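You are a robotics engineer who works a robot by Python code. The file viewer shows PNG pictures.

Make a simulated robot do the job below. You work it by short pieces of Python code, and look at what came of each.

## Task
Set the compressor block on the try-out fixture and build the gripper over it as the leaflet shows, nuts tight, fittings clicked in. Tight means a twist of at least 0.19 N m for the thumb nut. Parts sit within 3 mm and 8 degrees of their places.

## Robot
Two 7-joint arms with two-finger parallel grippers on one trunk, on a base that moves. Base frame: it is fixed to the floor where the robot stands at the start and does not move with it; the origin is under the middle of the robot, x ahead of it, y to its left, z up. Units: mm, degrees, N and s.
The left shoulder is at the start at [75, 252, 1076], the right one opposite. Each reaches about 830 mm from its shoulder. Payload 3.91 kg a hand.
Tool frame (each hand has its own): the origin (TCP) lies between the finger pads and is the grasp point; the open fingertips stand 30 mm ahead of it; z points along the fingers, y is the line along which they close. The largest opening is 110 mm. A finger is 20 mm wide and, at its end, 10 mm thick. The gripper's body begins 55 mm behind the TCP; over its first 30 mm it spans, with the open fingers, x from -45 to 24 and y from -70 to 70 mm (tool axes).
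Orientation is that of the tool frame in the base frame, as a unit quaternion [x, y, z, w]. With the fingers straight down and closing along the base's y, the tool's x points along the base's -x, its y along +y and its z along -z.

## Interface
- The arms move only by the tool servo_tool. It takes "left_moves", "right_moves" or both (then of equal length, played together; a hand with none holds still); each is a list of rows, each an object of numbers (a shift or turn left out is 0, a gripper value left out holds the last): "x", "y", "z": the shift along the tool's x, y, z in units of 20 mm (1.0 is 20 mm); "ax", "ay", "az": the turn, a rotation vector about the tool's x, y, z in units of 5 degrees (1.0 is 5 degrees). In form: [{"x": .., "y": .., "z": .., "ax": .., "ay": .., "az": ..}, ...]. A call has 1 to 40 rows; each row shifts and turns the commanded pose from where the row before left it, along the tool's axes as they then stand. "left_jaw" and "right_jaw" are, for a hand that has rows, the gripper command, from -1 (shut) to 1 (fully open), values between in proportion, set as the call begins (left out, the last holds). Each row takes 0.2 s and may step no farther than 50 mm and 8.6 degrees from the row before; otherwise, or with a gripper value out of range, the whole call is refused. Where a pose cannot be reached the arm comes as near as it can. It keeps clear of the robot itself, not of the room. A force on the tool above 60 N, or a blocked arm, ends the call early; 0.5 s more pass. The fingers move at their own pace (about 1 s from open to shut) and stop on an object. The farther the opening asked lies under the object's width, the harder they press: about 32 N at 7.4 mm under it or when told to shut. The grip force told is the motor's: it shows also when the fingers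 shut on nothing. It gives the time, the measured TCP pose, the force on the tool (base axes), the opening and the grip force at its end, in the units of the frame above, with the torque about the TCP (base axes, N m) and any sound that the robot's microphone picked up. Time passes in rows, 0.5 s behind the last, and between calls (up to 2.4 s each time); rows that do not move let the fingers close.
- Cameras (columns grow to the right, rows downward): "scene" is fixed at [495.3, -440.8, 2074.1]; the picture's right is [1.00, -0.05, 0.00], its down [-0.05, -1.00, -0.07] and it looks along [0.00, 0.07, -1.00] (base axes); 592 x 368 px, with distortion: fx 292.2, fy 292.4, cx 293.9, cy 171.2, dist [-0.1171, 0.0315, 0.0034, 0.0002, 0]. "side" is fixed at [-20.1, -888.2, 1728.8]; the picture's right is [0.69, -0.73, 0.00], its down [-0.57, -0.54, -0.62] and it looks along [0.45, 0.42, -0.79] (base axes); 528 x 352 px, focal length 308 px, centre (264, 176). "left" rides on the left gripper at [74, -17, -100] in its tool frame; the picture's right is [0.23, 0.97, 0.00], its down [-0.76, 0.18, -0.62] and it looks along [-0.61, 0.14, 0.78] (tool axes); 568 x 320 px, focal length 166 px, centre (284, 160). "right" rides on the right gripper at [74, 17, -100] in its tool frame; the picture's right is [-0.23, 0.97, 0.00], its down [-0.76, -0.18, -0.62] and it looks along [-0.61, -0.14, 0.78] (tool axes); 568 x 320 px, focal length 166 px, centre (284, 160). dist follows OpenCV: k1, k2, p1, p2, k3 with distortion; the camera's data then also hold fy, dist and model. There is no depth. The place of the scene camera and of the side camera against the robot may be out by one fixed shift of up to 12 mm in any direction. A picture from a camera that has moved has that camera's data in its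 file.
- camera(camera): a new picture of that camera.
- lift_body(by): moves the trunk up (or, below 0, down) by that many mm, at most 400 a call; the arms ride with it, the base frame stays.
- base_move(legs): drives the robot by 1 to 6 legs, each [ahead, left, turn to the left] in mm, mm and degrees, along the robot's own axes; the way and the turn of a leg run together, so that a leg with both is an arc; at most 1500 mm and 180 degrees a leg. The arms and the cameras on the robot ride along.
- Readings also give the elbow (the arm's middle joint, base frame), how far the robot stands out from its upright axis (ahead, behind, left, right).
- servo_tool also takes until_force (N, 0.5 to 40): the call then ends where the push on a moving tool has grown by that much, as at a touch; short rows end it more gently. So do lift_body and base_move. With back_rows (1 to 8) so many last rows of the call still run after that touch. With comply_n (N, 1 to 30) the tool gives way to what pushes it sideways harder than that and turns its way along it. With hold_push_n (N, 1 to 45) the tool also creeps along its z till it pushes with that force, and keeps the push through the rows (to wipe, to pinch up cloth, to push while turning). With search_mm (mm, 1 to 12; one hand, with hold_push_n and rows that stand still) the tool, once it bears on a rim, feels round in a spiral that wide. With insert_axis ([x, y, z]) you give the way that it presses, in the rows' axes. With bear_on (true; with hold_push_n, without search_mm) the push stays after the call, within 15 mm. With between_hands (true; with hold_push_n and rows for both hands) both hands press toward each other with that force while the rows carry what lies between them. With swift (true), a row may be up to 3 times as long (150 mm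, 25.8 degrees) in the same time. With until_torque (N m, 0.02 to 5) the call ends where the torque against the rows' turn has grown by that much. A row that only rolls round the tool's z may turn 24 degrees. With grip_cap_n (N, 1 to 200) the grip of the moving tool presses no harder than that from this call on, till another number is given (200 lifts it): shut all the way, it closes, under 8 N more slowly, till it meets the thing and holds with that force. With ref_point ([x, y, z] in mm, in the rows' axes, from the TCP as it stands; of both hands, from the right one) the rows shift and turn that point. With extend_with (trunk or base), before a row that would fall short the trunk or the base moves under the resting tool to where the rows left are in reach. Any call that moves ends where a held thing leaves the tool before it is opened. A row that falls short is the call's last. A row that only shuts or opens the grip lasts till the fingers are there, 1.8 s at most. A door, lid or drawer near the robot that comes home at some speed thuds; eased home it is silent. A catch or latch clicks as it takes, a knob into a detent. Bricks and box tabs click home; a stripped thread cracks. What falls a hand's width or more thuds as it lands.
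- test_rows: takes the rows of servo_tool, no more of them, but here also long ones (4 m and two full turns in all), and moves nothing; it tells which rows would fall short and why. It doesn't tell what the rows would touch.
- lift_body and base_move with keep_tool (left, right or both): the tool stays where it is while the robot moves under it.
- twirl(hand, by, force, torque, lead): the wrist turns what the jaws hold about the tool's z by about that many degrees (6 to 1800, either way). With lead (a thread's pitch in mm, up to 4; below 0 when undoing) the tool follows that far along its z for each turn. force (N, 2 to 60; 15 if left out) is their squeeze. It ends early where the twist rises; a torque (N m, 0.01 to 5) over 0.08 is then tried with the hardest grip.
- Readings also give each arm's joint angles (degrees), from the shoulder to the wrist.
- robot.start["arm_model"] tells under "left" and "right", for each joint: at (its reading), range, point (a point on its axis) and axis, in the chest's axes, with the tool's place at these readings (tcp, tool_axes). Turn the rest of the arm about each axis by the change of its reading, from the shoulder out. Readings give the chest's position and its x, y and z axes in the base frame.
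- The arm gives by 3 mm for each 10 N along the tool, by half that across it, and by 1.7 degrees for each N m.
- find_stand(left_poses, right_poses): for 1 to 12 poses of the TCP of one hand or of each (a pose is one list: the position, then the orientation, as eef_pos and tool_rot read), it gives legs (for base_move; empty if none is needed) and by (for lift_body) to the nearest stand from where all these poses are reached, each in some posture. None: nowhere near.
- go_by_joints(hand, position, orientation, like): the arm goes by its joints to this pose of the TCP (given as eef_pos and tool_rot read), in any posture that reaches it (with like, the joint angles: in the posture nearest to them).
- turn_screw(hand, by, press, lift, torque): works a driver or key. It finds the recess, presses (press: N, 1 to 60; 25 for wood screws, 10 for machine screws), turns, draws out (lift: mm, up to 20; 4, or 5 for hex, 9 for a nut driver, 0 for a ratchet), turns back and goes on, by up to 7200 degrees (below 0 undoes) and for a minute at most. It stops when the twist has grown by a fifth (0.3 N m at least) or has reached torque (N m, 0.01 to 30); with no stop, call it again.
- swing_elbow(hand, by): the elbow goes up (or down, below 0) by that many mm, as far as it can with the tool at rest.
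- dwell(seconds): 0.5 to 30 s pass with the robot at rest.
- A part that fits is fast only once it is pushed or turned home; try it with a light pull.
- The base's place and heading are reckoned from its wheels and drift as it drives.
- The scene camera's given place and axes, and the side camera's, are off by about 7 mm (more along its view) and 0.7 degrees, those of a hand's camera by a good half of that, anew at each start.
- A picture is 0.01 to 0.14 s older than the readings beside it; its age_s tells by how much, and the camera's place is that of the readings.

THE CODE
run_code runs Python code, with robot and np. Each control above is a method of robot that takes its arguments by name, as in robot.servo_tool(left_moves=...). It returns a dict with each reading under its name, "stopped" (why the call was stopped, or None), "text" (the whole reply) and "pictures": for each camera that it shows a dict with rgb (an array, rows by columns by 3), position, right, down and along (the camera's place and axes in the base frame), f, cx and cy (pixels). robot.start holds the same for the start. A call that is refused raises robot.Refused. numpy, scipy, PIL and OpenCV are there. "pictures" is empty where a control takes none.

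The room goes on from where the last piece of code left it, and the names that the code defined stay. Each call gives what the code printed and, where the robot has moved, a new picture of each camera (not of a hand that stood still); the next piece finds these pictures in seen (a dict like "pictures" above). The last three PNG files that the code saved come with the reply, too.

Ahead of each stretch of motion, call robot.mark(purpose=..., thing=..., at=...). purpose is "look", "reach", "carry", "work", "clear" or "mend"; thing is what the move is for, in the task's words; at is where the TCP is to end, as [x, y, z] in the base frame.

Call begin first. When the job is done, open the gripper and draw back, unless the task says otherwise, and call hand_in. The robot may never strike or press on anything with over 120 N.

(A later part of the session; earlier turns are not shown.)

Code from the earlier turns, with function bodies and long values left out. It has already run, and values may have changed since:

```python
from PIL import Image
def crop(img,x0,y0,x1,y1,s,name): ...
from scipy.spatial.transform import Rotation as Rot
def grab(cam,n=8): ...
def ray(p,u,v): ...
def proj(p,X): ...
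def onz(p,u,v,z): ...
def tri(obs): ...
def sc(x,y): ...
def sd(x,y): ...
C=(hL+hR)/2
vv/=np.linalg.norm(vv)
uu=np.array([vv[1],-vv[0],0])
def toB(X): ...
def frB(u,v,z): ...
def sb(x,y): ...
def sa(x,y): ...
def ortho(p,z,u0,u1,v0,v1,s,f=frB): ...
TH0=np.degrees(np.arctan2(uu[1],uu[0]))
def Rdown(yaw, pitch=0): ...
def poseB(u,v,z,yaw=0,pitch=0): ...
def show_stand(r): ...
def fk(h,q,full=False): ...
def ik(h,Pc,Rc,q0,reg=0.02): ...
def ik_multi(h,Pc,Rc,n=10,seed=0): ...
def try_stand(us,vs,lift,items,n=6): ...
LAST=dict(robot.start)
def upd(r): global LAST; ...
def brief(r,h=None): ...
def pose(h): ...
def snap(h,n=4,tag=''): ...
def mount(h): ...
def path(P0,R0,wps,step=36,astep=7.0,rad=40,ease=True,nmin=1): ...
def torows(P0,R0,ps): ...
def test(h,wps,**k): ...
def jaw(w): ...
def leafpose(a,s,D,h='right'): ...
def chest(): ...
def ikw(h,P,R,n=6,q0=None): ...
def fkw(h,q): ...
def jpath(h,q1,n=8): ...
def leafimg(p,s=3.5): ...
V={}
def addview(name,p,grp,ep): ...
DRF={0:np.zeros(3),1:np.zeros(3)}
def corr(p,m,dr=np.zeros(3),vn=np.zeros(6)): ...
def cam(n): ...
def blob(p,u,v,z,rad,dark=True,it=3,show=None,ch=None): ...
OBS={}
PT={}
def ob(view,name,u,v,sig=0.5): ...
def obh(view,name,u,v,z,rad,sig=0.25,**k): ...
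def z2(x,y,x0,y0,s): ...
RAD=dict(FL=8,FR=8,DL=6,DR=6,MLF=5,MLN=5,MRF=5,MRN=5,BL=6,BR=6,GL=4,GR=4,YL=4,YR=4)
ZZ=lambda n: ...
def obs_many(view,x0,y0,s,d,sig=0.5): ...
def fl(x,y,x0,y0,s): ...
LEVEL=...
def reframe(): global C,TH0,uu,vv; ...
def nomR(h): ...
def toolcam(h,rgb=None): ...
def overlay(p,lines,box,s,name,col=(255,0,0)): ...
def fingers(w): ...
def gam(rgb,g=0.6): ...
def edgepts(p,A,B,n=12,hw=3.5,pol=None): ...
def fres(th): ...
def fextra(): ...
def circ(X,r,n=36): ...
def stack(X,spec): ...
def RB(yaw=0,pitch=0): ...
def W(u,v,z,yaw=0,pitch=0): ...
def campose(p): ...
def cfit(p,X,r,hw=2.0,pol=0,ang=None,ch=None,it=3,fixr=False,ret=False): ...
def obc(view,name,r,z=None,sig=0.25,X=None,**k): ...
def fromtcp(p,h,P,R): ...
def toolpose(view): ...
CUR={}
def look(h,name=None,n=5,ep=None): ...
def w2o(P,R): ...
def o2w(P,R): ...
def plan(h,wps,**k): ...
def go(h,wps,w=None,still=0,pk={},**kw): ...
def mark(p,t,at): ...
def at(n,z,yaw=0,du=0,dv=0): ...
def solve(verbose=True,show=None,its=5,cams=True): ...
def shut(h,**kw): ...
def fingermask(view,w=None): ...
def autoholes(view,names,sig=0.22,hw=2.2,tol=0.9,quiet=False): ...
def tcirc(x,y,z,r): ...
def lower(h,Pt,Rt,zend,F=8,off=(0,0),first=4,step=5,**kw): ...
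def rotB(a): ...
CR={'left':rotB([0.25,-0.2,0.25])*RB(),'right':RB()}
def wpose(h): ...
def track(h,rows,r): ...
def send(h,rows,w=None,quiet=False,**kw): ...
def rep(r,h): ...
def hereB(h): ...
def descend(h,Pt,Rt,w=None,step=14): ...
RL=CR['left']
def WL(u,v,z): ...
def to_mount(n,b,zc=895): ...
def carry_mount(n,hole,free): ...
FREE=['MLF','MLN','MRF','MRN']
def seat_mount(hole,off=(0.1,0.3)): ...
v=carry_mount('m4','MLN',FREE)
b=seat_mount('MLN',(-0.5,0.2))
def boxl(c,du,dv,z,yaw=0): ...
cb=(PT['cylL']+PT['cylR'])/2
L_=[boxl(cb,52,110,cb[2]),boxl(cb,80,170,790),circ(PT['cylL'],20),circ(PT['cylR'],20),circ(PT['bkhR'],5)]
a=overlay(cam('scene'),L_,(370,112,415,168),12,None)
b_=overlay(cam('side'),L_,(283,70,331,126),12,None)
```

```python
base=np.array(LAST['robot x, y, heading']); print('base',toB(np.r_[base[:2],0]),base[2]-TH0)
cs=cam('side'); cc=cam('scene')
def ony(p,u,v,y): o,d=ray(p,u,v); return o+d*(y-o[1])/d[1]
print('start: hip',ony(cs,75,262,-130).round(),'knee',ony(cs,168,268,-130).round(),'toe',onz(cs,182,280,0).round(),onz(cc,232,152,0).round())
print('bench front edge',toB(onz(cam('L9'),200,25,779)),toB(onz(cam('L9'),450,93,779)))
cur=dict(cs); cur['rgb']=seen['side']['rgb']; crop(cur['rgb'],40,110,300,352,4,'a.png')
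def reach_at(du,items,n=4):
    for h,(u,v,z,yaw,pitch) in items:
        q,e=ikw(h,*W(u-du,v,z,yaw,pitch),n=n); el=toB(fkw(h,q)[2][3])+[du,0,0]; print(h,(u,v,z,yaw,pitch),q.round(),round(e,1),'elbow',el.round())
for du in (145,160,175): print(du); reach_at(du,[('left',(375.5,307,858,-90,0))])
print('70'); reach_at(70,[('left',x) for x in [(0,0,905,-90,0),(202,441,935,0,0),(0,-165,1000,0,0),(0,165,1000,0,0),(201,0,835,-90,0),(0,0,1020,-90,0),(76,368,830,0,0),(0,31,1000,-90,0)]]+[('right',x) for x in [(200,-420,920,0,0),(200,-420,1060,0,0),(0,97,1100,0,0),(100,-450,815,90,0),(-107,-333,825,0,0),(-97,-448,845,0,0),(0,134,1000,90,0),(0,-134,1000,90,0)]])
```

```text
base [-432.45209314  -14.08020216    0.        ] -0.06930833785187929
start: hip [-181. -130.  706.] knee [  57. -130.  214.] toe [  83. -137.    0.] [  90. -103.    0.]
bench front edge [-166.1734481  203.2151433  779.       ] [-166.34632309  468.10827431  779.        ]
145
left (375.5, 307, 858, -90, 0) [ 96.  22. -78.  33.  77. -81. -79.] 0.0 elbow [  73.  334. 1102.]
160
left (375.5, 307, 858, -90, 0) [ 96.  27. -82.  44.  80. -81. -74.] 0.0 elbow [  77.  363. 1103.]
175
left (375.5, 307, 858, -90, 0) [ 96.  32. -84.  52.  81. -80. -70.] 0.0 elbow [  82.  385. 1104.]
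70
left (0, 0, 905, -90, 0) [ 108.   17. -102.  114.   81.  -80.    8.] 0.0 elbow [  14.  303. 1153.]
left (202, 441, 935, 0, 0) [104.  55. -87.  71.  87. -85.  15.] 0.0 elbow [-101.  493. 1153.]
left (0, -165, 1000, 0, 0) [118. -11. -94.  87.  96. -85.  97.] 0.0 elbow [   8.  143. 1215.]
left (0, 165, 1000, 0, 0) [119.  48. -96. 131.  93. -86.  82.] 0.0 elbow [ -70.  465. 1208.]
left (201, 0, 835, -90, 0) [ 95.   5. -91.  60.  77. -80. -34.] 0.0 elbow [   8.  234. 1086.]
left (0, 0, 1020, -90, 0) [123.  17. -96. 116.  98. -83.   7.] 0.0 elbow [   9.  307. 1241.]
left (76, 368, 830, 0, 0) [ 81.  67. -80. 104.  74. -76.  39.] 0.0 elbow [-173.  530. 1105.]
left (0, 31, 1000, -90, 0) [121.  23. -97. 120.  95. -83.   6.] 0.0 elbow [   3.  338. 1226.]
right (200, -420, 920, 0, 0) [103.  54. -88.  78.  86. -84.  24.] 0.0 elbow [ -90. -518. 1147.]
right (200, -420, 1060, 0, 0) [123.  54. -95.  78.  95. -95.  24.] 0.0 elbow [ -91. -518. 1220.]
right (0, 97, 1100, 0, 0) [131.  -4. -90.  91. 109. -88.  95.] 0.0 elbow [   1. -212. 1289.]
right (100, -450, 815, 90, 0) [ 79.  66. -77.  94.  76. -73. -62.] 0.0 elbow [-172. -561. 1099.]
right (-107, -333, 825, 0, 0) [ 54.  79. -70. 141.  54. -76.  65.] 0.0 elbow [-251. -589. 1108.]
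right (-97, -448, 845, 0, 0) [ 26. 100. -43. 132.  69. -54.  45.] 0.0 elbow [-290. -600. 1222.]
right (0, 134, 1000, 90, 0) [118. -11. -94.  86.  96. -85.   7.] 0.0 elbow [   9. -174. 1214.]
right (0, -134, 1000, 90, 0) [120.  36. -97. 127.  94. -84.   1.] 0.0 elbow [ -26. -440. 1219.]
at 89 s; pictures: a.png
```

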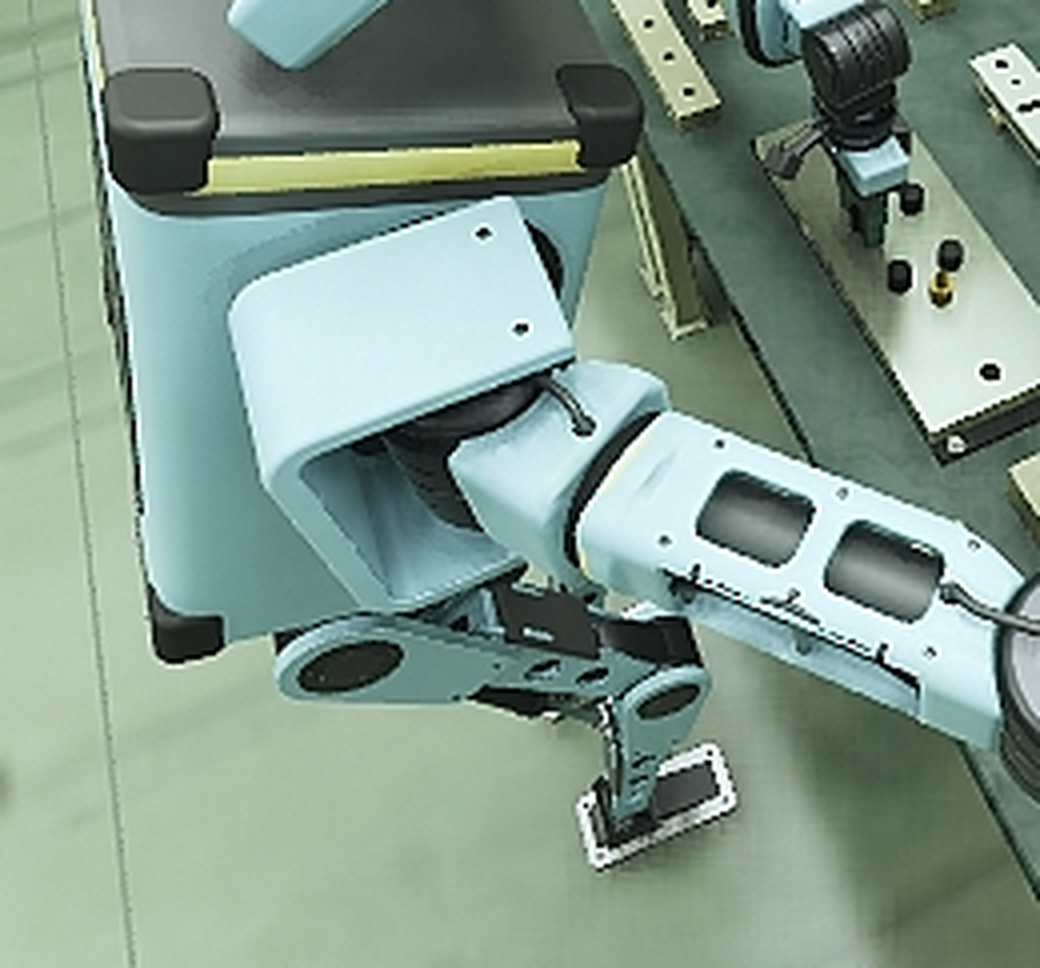

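```python
b=hereB('left')
wps=[WL(b[0],b[1],905),W(60,160,985,-45),W(220,307,1015,-90)]
test('left',wps,rad=40)
mark('reach','compressor block',frB(375.5,307,858))
go('left',wps,w=92,pk=dict(rad=40))
```

```text
17 rows: every row is in reach
t92.7 left B[ 220.6  306.1 1013.5] rot[ -0.5  -0.1 -90.2] F[-0.1 -0.  -0.6] T[-0.01 -0.    0.03] w92.2 g0.1 q[109  30 -77  49  81 -97 -72] elb[ -77.  378. 1171.] stop:
at 93 s; pictures: scene, left, side
```

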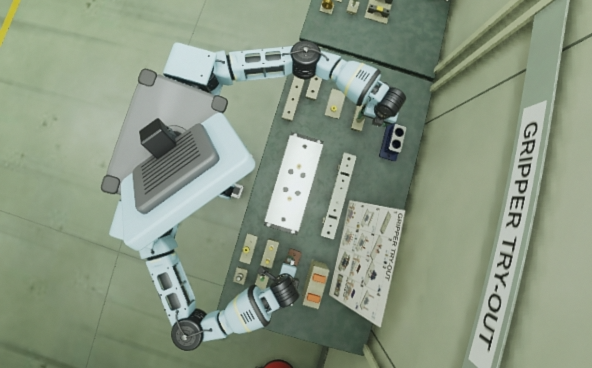

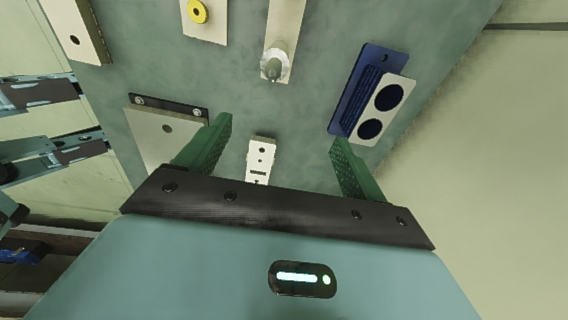

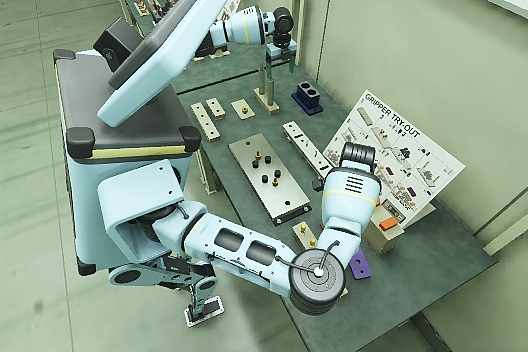

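```python
v=look('left',n=6); RAD.update(BL=6.3,BR=6.3,GL=4.9,GR=4.9,YL=5,YR=5,cylL=19.5,cylR=19.5)
autoholes(v,['BL','GL','cylL','cylR','FL'],hw=3.5,tol=1.3)
print(v); crop(V[v]['p']['rgb'],150,0,440,190,5,'a.png')
p=cam(v)
def onv(p,u,v_,vb): o,d=ray(p,u,v_); return toB(o+d*(vb-(o-C)@vv)/(d@vv))
print('knee',onv(p,78,90,86),onv(p,105,146,-114))
```

```text
L21 BL d[-2.2 -0.2] r6.2 e0.10; GL d[-2.3  0.4] r4.1 e0.17; cylL d[-2.7 -0.7] r20.4 e0.12; cylR d[-3.  -1.1] r20.2 e0.12; FL d[-2.4 -0.3] r9.5 e0.15
L21
knee [-398.3251853    86.          579.99286751] [-386.16114311 -114.          599.85082907]
at 93 s; pictures: a.png
```

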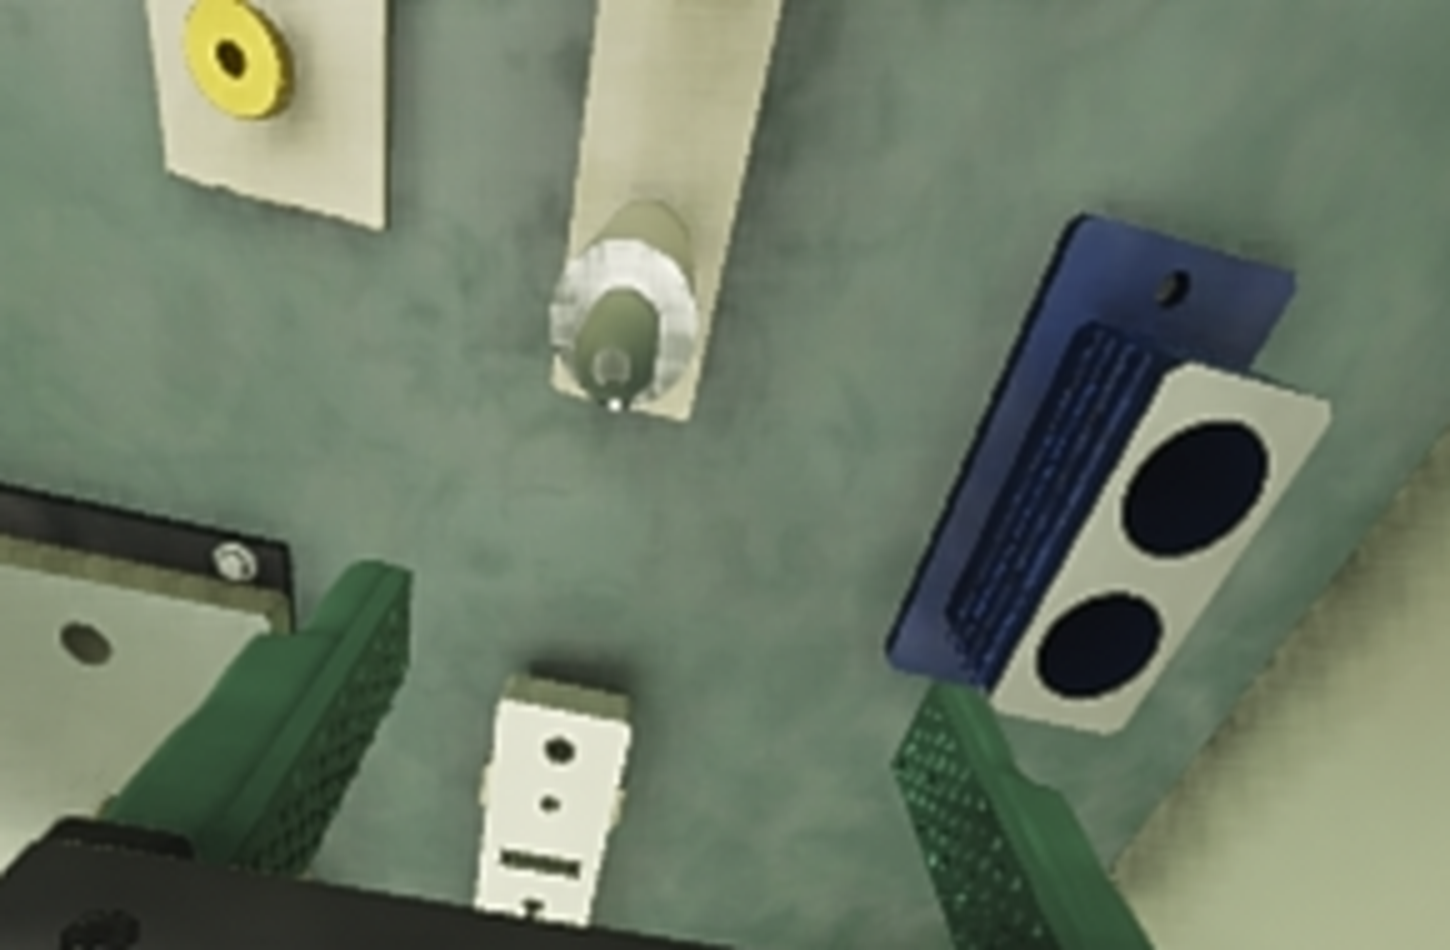

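```python
obs_many(v,150,0,5,dict(p1top=(611,366),nutL=(231,59),bkhL=(1173,289),hnNR=(166,171),hnFR=(386,231),hpFR=(690,421),hpNR=(551,386),bmNL=(498,697),bmFL=(633,724)),sig=0.35)
PT['bkhL']=frB(375,379,789); LEVEL.append(['bkhL','bkhR']); LEVEL.append(['hpFR','hpNR']); RAD['cylL']=RAD['cylR']=20.2
solve(show=['cylL','cylR','bkhL','bkhR','p1top','p2top','nutL','hpFR','BL','BR','GL','GR','YL','YR'])
mark('reach','compressor block',frB(375.5,307,858))
r=robot.base_move(legs=[[155,0,0]]); upd(r); rep(r,'left'); print(r['robot x, y, heading'])
EP=2; DRF[2]=np.zeros(3); CR['left']=o2w(*pose('left'))[1]
v=look('left',n=6); vr=look('right',n=6)
autoholes(v,['cylL','cylR'],hw=4,tol=1.3); autoholes(vr,['BR','GR','YR','YL','GL','BL'],hw=4,tol=1.3)
crop(V[v]['p']['rgb'],60,0,440,190,4,'a.png'); crop(V[vr]['p']['rgb'],150,0,568,190,3.7,'b.png'); print(v,vr)
```

```text
left [ 0.82  1.67 -1.89  0.04 -0.3  -0.05] +- [0.19 0.43 0.73 0.09 0.06 0.04]
right [-1.3   2.01  2.04 -0.08  0.29  0.34] +- [0.25 0.44 0.72 0.11 0.08 0.05]
drift {0: array([-1.68, 10.03,  0.85])} chi2 215.3 dof 442 last view L21 [ 0.98 -0.52  0.19 -0.03 -0.07  0.02]
  bad L1 GR [-0.64  0.63]
BL [200.1 165.9 820.7] [0.6 0.5 0.9]
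BR [ 200.7 -164.3  820.7] [0.7 0.7 0.9]
GL [200.  134.9 820.7] [0.7 0.6 0.9]
GR [ 203.3 -136.1  820.6] [0.7 0.5 0.9]
YL [199.9  66.8 820.7] [0.7 0.5 0.9]
YR [199.7 -65.  820.7] [0.6 0.5 0.9]
bkhL [374.5 378.1 788.9] [1.6 0.9 2.9]
bkhR [376.  238.4 788.9] [3.4 2.8 2.9]
cylL [374.2 333.2 860.3] [0.8 0.6 1.1]
cylR [374.2 279.3 860.3] [0.7 0.7 1.1]
hpFR [224.8 305.9 807.5] [0.7 0.7 1.3]
nutL [ 78.1 369.5 806.7] [0.6 0.4 1. ]
p1top [200.4 351.1 972.4] [0.5 0.5 1.1]
p2top [201.1 440.8 972.4] [1.4 0.9 1.1]
t94.7 left B[ 374.3  307.8 1013.4] rot[ -0.4  -0.2 -90.2] F[-0.1  0.5  0.1] T[0. 0. 0.] w92.2 g0.0 q[109  30 -77  49  81 -97 -72] elb[  79.  377. 1171.] stop:
[247.1, -303.2, -18.7]
L22 cylL d[-1.8 -0.2] r20.3 e0.08; cylR d[-1.8 -0.6] r20.1 e0.11
R5 BR d[-1.4  1.1] r6.8 e0.14; GR(x) d[-4.   3.9] r4.4 e0.07; YR d[-0.4  0.5] r5.4 e0.12
L22 R5
at 95 s; pictures: scene, right, left, side, a.png, b.png
```

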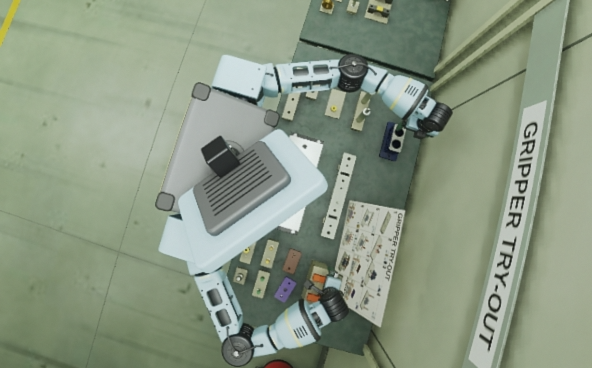

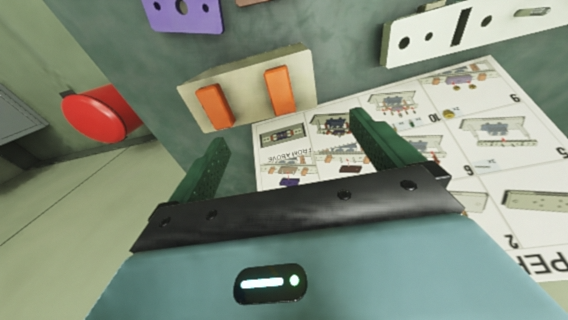

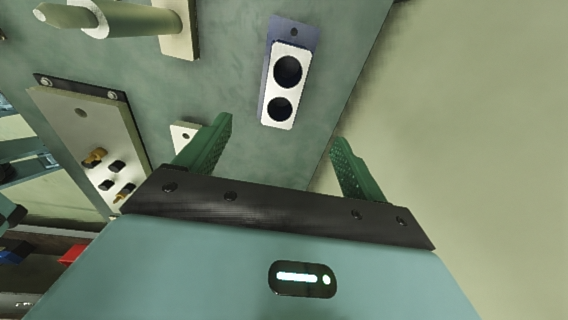

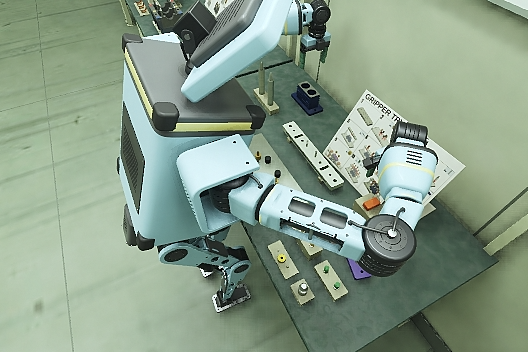

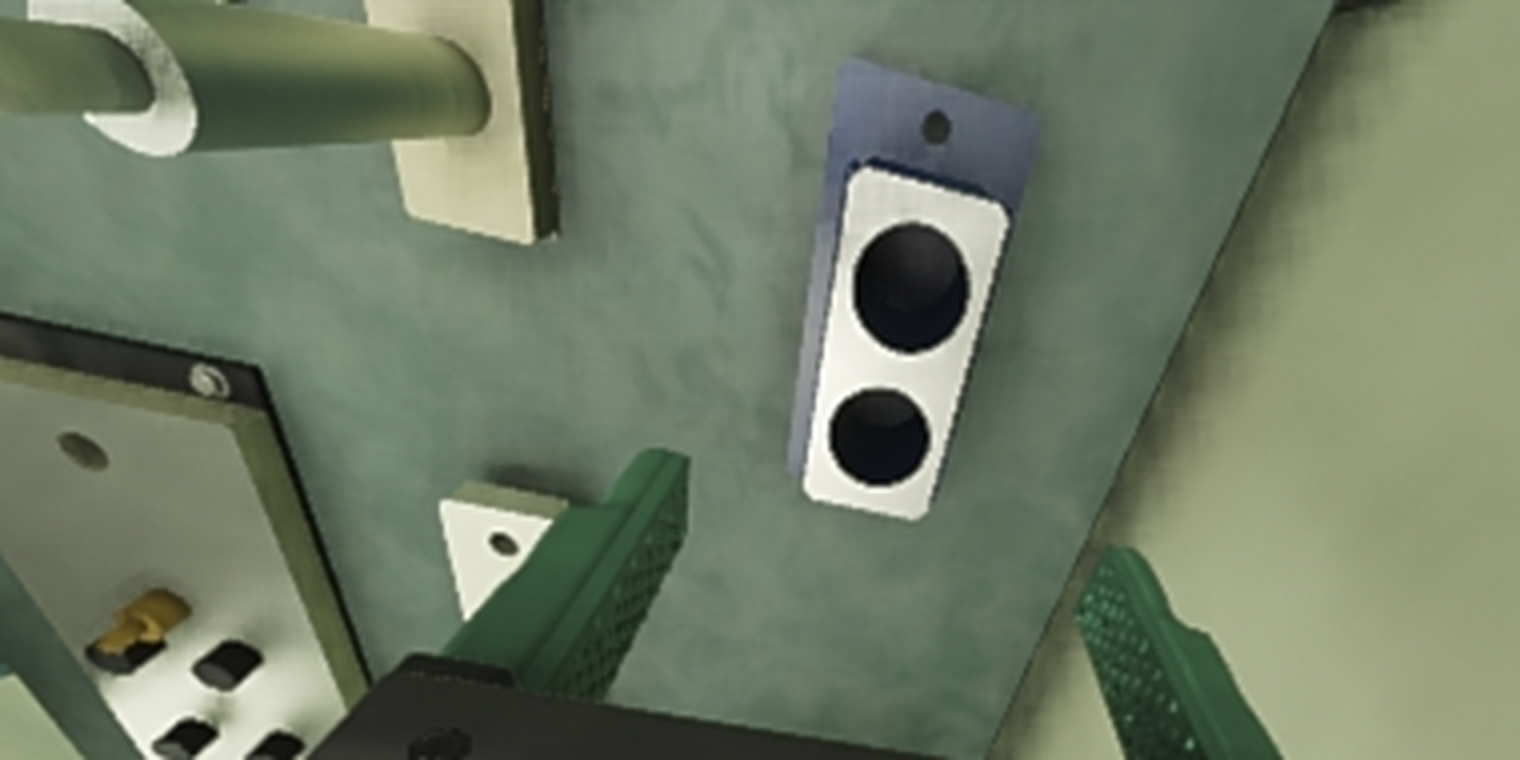

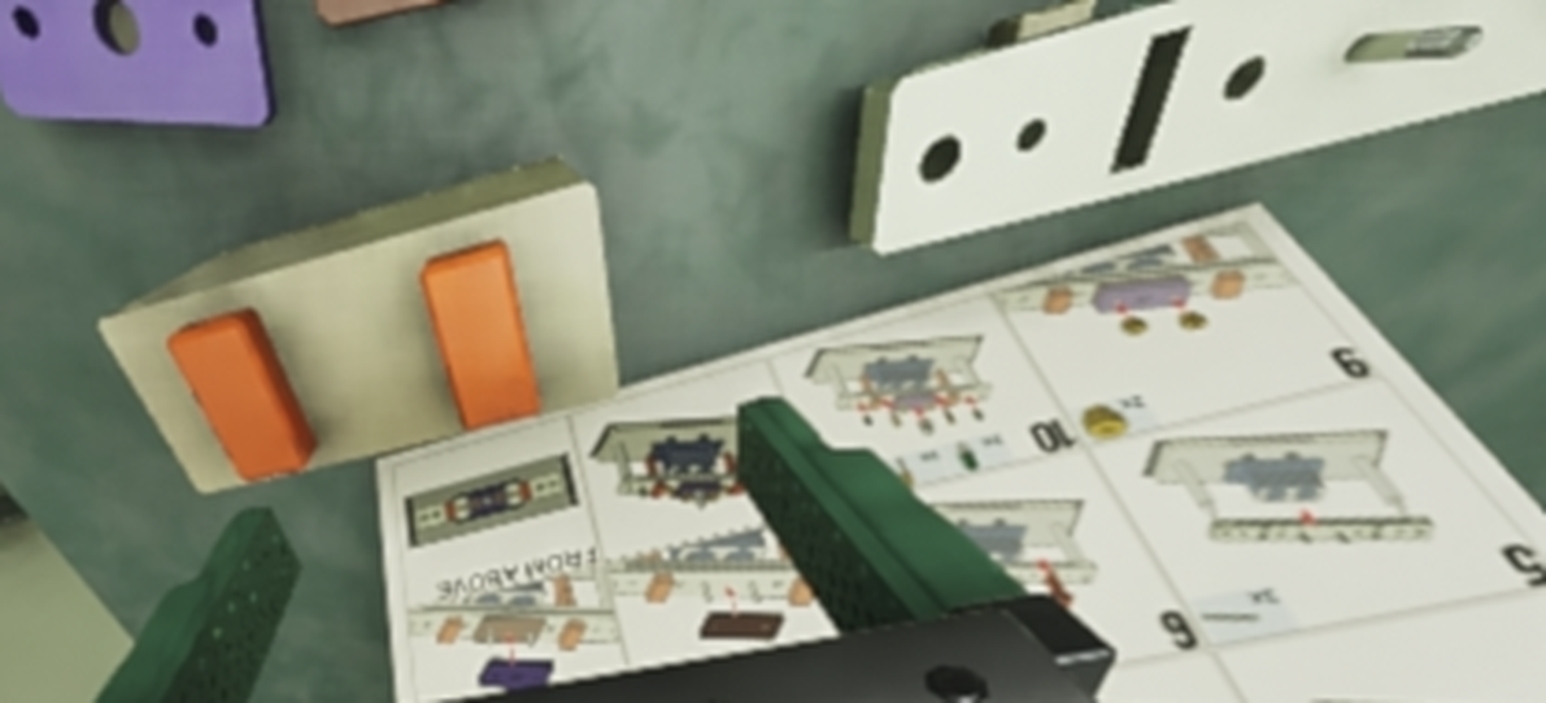

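```python
OBS.pop(('R4','GR'),None); PT['GR']=frB(200,-133,820.7); RAD.update(GL=4.3,GR=4.3,BL=6.5,BR=6.5,YL=5.2,YR=5.2,bkhL=5.3,bkhR=5.3)
autoholes('R5',['BR','GR','YR'],hw=3,tol=1.3); autoholes('L22',['bkhL','FL'],hw=3.5,tol=1.3)
obs_many('L22',60,0,4,dict(BL=(503,544),hpFR=(536,245),hpNR=(407,214),bmNL=(439,499)),sig=0.4)
obs_many('R5',150,0,3.7,dict(bmFR=(877,255),bmNR=(894,78),lfBL=(1259,202),lfBR=(375,458),puR=(26,22),puL=(205,29)),sig=0.4)
obs_many('R4',150,0,3.8,dict(puR=(241,432),puL=(370,436),brR=(476,371),brL=(609,349)),sig=0.3)
obs_many('R1',250,0,5,dict(puR=(199,730),puL=(307,733),brR=(404,684)),sig=0.3); LEVEL+= [['puR','puL','purple'],['brR','brL']]
solve(show=['cylL','cylR','bkhL','BL','BR','GR','puR','puL','purple','brR','brL'])
CR['left']=toolpose('L22')[1]
cb=(PT['cylL']+PT['cylR'])/2; d=toB(PT['bkhL'])-toB(PT['cylR']); print(toB(cb),np.degrees(np.arctan2(d[0],d[1])),hereB('left'))
gb=W(*toB(cb)[:2],856,-90); test('left',[gb])
```

```text
R5 BR d[-1.4  1.1] r6.8 e0.14; GR d[-0.7  0.7] r4.4 e0.07; YR d[-0.4  0.5] r5.4 e0.13
L22 bkhL d[-2.1 -0.3] r5.3 e0.09; FL d[-2.8 -0.9] r9.5 e0.18
left [ 0.75  1.81 -2.04  0.08 -0.27 -0.04] +- [0.18 0.42 0.72 0.09 0.05 0.04]
right [-1.36  2.08  1.84 -0.07  0.31  0.35] +- [0.23 0.43 0.71 0.1  0.08 0.05]
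drift {0: array([-1.65, 10.  ,  0.84]), 2: array([ 1.04, -0.68, -0.02])} chi2 222.7 dof 481 last view R5 [-0.16 -0.22  0.41 -0.02  0.   -0.  ]
BL [199.9 166.  821. ] [0.6 0.5 0.8]
BR [ 200.4 -163.8  821. ] [0.6 0.4 0.8]
GR [ 200.4 -132.8  821. ] [0.6 0.4 0.8]
bkhL [373.9 378.1 790.1] [0.7 0.6 1.7]
brL [  88.1 -295.9  794.6] [1.2 0.7 2.8]
brR [  83.4 -359.3  794.6] [1.2 0.7 2.8]
cylL [373.9 333.2 860.8] [0.6 0.6 1. ]
cylR [373.9 279.3 860.8] [0.6 0.6 1. ]
puL [ 100.6 -419.   799.2] [0.8 0.7 1.4]
puR [  83.8 -481.   799.2] [0.8 0.8 1.4]
purple [  92.  -450.7  799.2] [1.  0.9 1.4]
[373.89375258 306.22985133 860.78156824] 0.0021196307443615216 [ 376.1334973   305.8600053  1013.98368842]
6 rows: every row is in reach
at 95 s; pictures: scene, side
```

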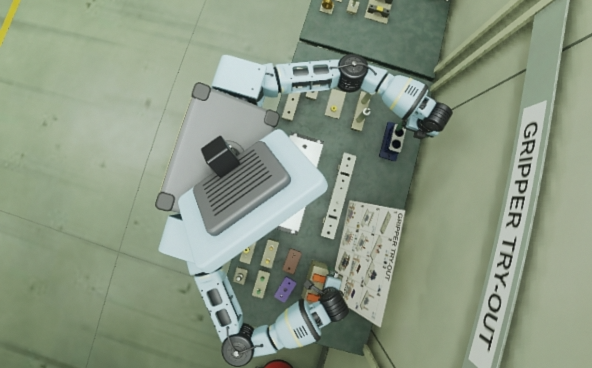

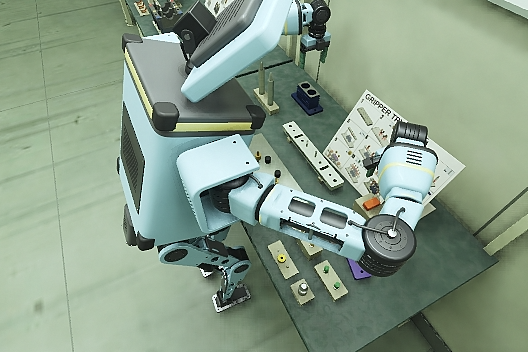

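```python
mark('reach','compressor block',gb[0])
go('left',[W(*toB(cb)[:2],900,-90)],w=84)
v=look('left',n=5); autoholes(v,['cylL','cylR','bkhL'],hw=3,tol=1.3); solve(show=['cylL','cylR','bkhL'],cams=False); print(hereB('left'))
crop(gam(V[v]['p']['rgb']),180,20,400,200,5,'a.png')
```

```text
t96.1 left B[374.1 306.2 900.2] rot[ -0.4  -0.2 -90.2] F[-0.1  0.3 -1. ] T[ 0.01 -0.02 -0.02] w83.9 g0.0 q[ 98  28 -77  47  77 -87 -73] elb[  71.  371. 1115.] stop:
L23 cylL d[-0.3  0.7] r20.6 e0.07; cylR d[-0.3  0.7] r20.4 e0.09; bkhL d[-0.2  0.5] r5.5 e0.05
drift {0: array([-1.65,  9.99,  0.84]), 2: array([ 1.08, -0.86, -0.02])} chi2 223.2 dof 487 last view L23 [ 0.01 -0.29  0.13 -0.01  0.    0.  ]
bkhL [374.  378.1 789.9] [0.7 0.6 1.7]
cylL [373.9 333.3 860.7] [0.6 0.6 1. ]
cylR [374.  279.3 860.7] [0.6 0.6 1. ]
[374.56678547 305.60807667 899.59841115]
at 96 s; pictures: scene, left, side, a.png
```

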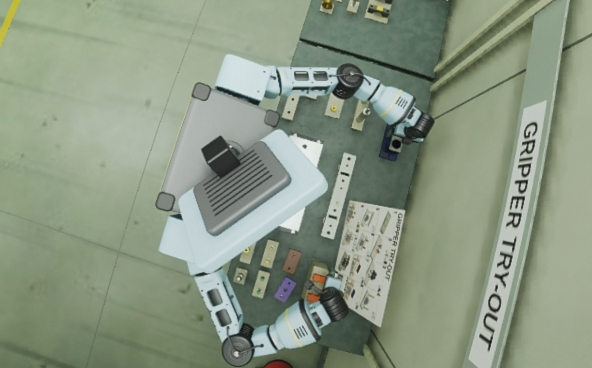

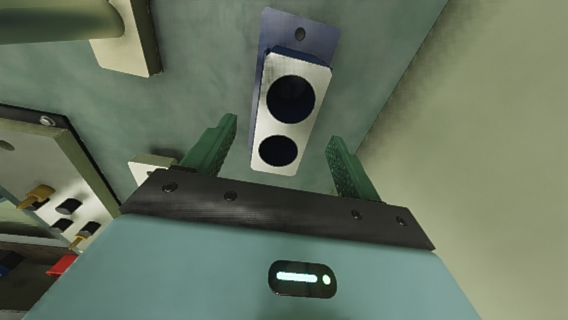

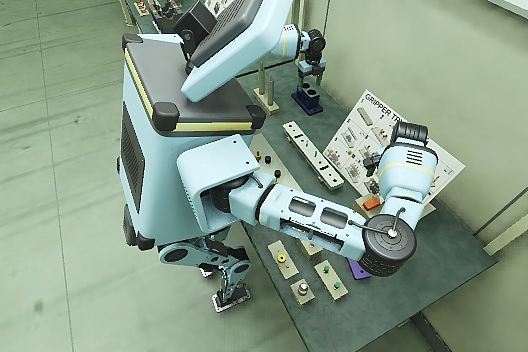

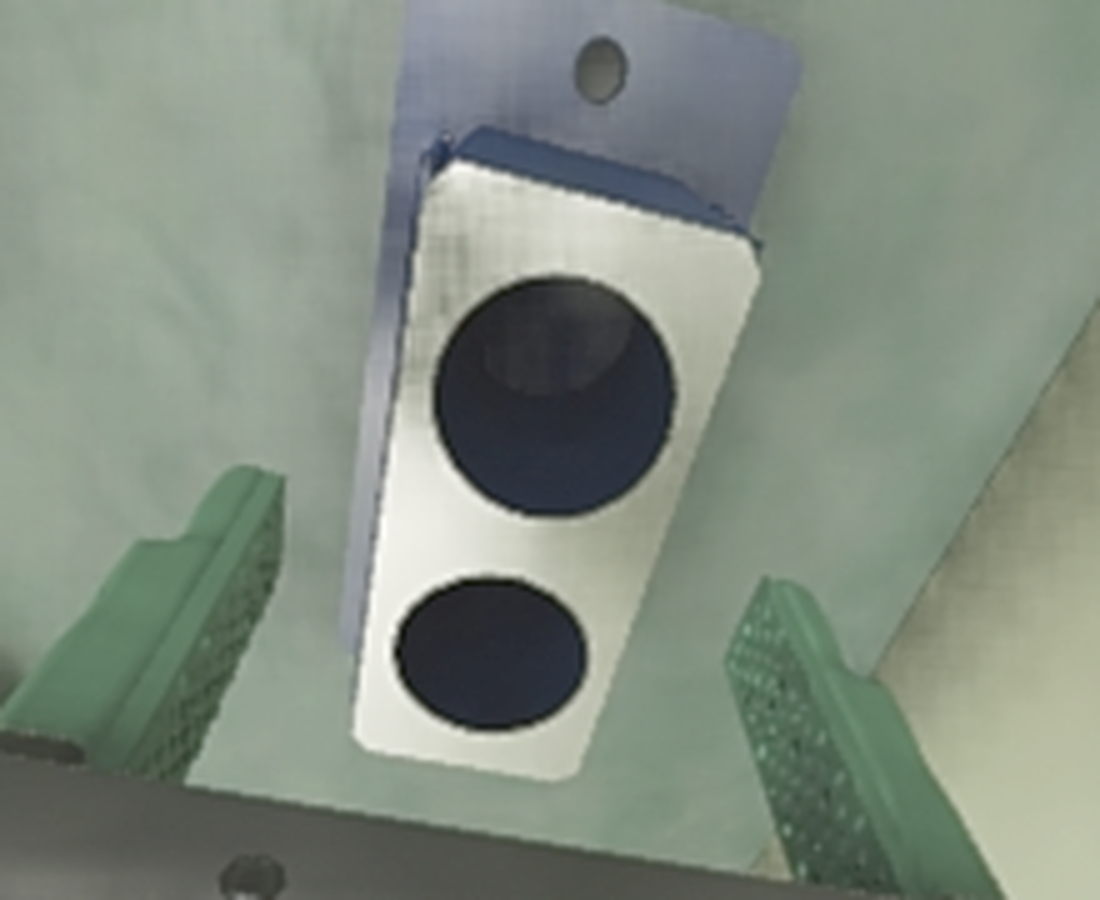

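```python
cb=(PT['cylL']+PT['cylR'])/2; g=toB(cb); RK=CR['left']
descend('left',frB(g[0],g[1],854),RK)
r=shut('left'); assert 50<r['left_width']<72
mark('carry','compressor block',frB(0,0,902))
go('left',[(frB(g[0],g[1],915),RK),(frB(275,165,985),RK)],pk=dict(step=26,rad=35),still=2)
v=look('left',n=5); t=toolcam('left',V[v]['p']['rgb'])
for X,r_ in [((27,0,-6.7),20.4),((-27,0,-6.7),20.4),((72,0,64),5.4)]:
    pass
overlay(toolcam('left',gam(V[v]['p']['rgb'])),[tcirc(27,0,-6.7,20.4),tcirc(-27,0,-6.7,20.4),tcirc(72,0,64,5.4)],(180,10,400,200),5,'a.png')
```

```text
t97.3 left B[374.  308.3 853.5] rot[ -0.4  -0.2 -90.3] F[ 0.4 -0.6  0.3] T[ 0.    0.02 -0.05] w83.9 g0.0 q[ 94  26 -76  42  76 -82 -75] elb[  74.  359. 1094.] stop:
t98.5 left B[373.8 308.5 853.9] rot[ -0.1  -0.1 -90. ] F[ 0.9 -0.8 -0.3] T[0.09 0.39 0.07] w57.0 g32.1 q[ 94  26 -76  42  75 -82 -75] elb[  72.  356. 1091.] stop:
t102.1 left B[273.6 166.3 985.6] rot[ -0.1  -0.  -90. ] F[ -0.5  -1.  -10.3] T[0.02 0.02 0.  ] w57.1 g31.6 q[102  32 -76  87  81 -98 -37] elb[  65.  392. 1137.] stop:
at 102 s; pictures: scene, left, side, a.png
```

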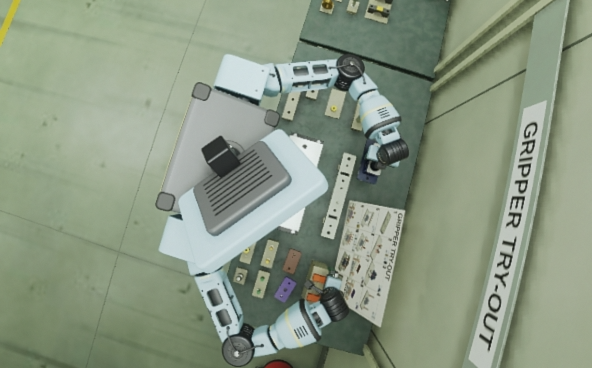

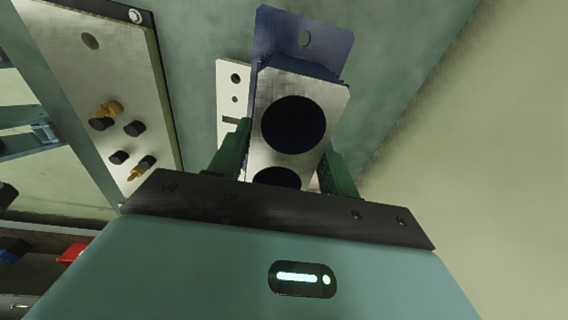

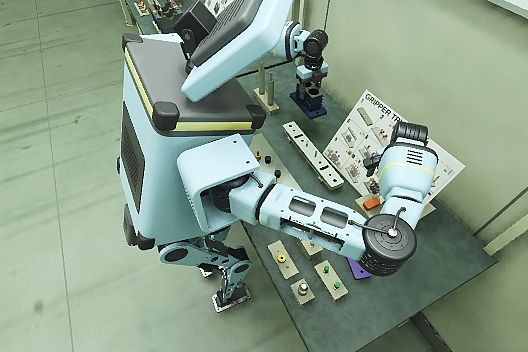

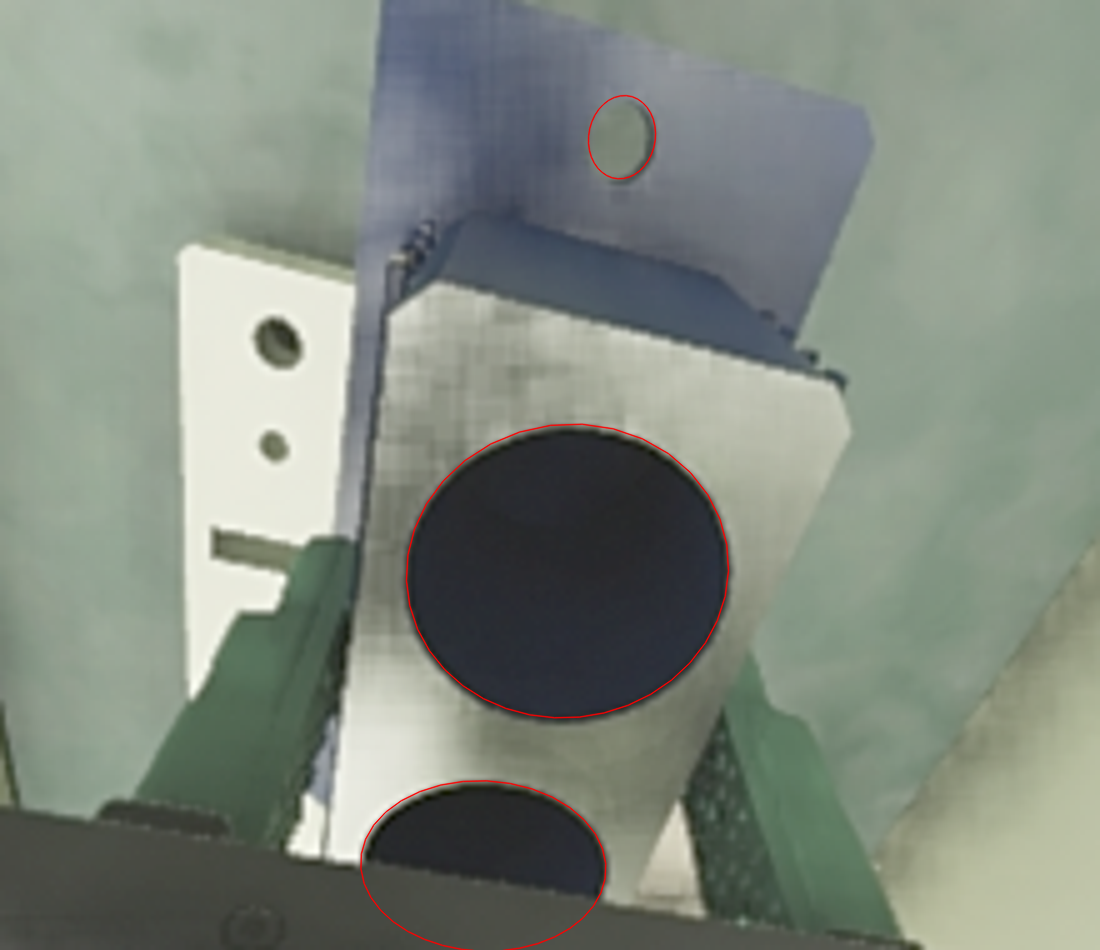

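```python
def newstand(r):
    global EP
    old=EP; EP=max(DRF)+1; DRF[EP]=DRF[old].copy(); CUR.clear()
CRk=dict(CR); h0=LAST['robot x, y, heading'][2]
r=robot.base_move(legs=[[-85,0,0]]); upd(r); newstand(r); rep(r,'left'); print(r['robot x, y, heading'])
dh=LAST['robot x, y, heading'][2]-h0
for h in CR: CR[h]=Rot.from_euler('z',dh,degrees=True)*CR[h]
v=look('left',n=5); autoholes(v,['FL'],hw=4,tol=1.3); vr=look('right',n=5); autoholes(vr,['BR','GR','YR','YL','GL','BL'],hw=4,tol=1.3)
solve(show=[],cams=False)
RK=CR['left']; c0=toB(np.mean([PT['DL'],PT['DR']],0)); print(c0,hereB('left'))
go('left',[(frB(c0[0]+8,c0[1]+8,975),RK),(frB(c0[0],c0[1],940),RK)],pk=dict(step=28,rad=30))
v=look('left',n=5); autoholes(v,['BR','GR','YR','YL','GL','BL','FL'],hw=4,tol=1.3)
overlay(cam(v),stack(PT['DL'],[(850,2),(827.5,10.7)])+[[PT['fxFL'],PT['fxFR'],PT['fxNR'],PT['fxNL']]],(180,0,440,200),5,'a.png')
```

```text
t103.8 left B[189.9 165.7 984.9] rot[ -0.1  -0.  -89.9] F[  0.2   1.1 -10.3] T[-0.02 -0.01  0.  ] w57.1 g31.9 q[102  32 -76  87  81 -98 -37] elb[ -20.  395. 1138.] stop:
[169.4, -275.8, -18.6]
L25 FL d[-0.4  0.3] r9.8 e0.07
R6 BR d[2.2 1.1] r6.5 e0.11; GR d[2.3 1. ] r4.0 e0.07; YR d[2.3 1.2] r5.2 e0.06; YL d[2.2 1.5] r5.4 e0.18
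drift {0: array([-1.63,  9.98,  0.85]), 2: array([ 1.07, -0.86, -0.02]), 3: array([-0.03, -0.93, -0.18])} chi2 225.3 dof 497 last view R6 [-0.37  0.14 -0.14 -0.    0.03  0.04]
[  0.7224991    0.98009824 808.83974434] [188.93992277 164.33816928 984.67573242]
t107.3 left B[ -0.8   2.4 941.4] rot[ -0.1  -0.  -90.1] F[  0.6  -0.1 -10.9] T[ 0.   -0.01 -0.02] w57.1 g32.0 q[ 98  18 -85 116  78 -96   7] elb[   5.  313. 1103.] stop:
L26 YR d[ 0.3 -0.4] r5.3 e0.13; YL d[ 0.5 -0.1] r5.7 e0.09; GL d[ 1.  -0.2] r4.8 e0.09
at 107 s; pictures: scene, right, left, side, a.png
```

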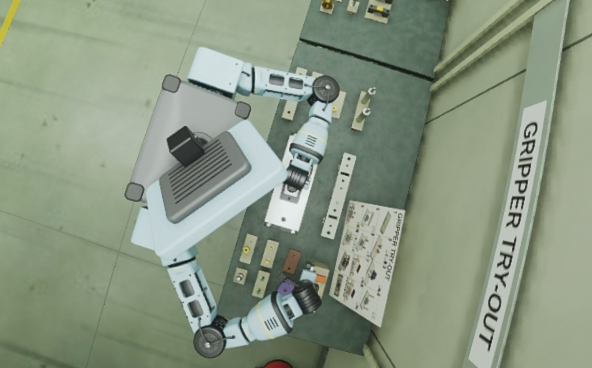

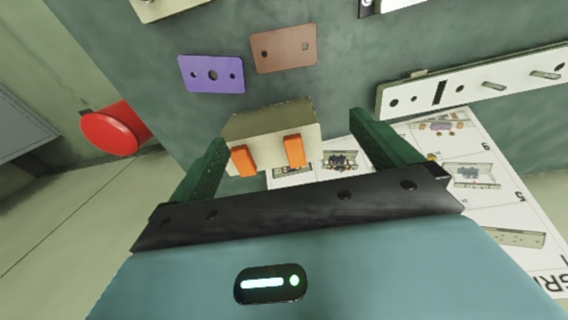

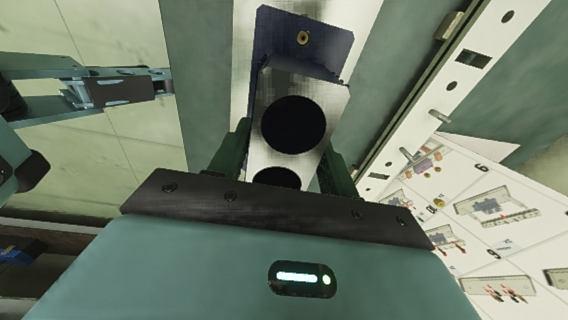

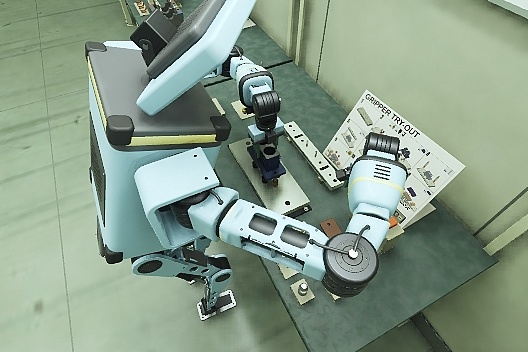

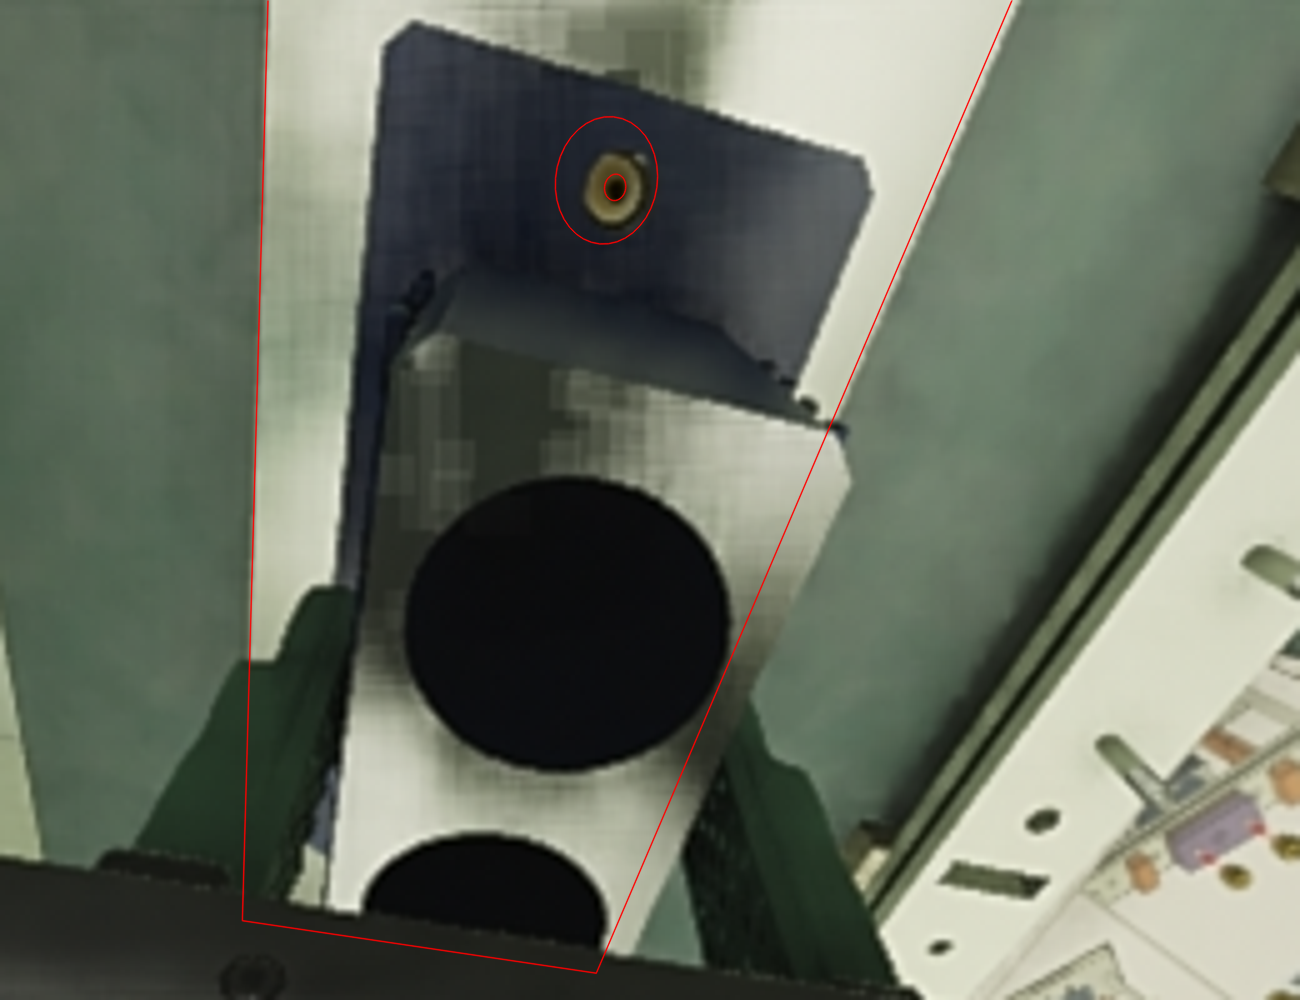

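```python
obs_many(v,180,0,5,dict(GR=(940,947)),sig=0.35); solve(show=[],cams=False); P_,R_=toolpose(v); print(toB(P_),np.degrees((R_*RB(-90).inv()).as_rotvec()))
t=toolcam('left',V['L24']['p']['rgb']); a=cfit(t,np.array([27,0,-6.7]),20.4,pol=1); bq=cfit(t,np.array([72,0,64.]),5.4,pol=0); print(a,bq)
t=toolcam('left',V[v]['p']['rgb']); a2=cfit(t,np.array([27,0,-6.7]),20.4,pol=1); print(a2)
print('pins in tool',R_.inv().apply(frB(*toB(PT['DL'])[:2],850)-P_),R_.inv().apply(frB(*toB(PT['DR'])[:2],850)-P_))
```

```text
drift {0: array([-1.63,  9.98,  0.85]), 2: array([ 1.07, -0.84, -0.03]), 3: array([-0.19, -0.92, -0.12])} chi2 226.4 dof 505 last view L26 [-0.13  0.08 -0.08 -0.01  0.02  0.02]
[ -1.31272379   1.59479131 942.10373694] [-0.12715021  0.09529109 -0.12768982]
(array([26.42544039,  0.20354223, -6.7       ]), np.float64(20.759331235271517), np.float64(0.034675773936068514)) (array([71.87310592, -0.04106208, 64.        ]), np.float64(5.2692446131436155), np.float64(0.17838112298764425))
(array([26.47653212,  0.15428758, -6.7       ]), np.float64(20.746270571952174), np.float64(0.056664675958612395))
pins in tool [71.59387842  1.85836961 91.9137228 ] [-72.33035445   2.35401913  92.29278075]
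at 107 s; pictures: none, as the robot has not moved
```

```python
cD=np.mean([PT['DL'],PT['DR']],0)
r=lower('left',cD,RK,895,F=15,off=(-0.3,0.1))
v=look('left',n=5); autoholes(v,['BR','GR','YR','YL','GL'],hw=3,tol=1.3); solve(show=[],cams=False); print(hereB('left'))
crop(gam(V[v]['p']['rgb']),180,0,440,200,5,'a.png')
```

```text
t110.1 left B[  1.8   1.7 906.6] rot[ -0.1  -0.1 -90. ] F[-0.3 -0.3 -8.8] T[ 0.03 -0.03  0.02] w57.1 g32.1 q[ 95  18 -88 114  74 -93   5] elb[   2.  313. 1085.] stop:stopped in row 11 (left hand): the force on the tool changed by as much as was asked; the 
L27 YR d[-0.5  1.9] r5.4 e0.09; YL d[-0.7  2. ] r5.7 e0.06; GL d[-0.7  1.9] r4.9 e0.09
drift {0: array([-1.61,  9.96,  0.85]), 2: array([ 1.06, -0.87, -0.02]), 3: array([-0.24, -1.28, -0.17])} chi2 230.5 dof 511 last view L27 [-0.04 -0.97  0.09 -0.04 -0.   -0.05]
[  1.25959999   1.31689613 906.44577374]
at 110 s; pictures: scene, left, side, a.png
```

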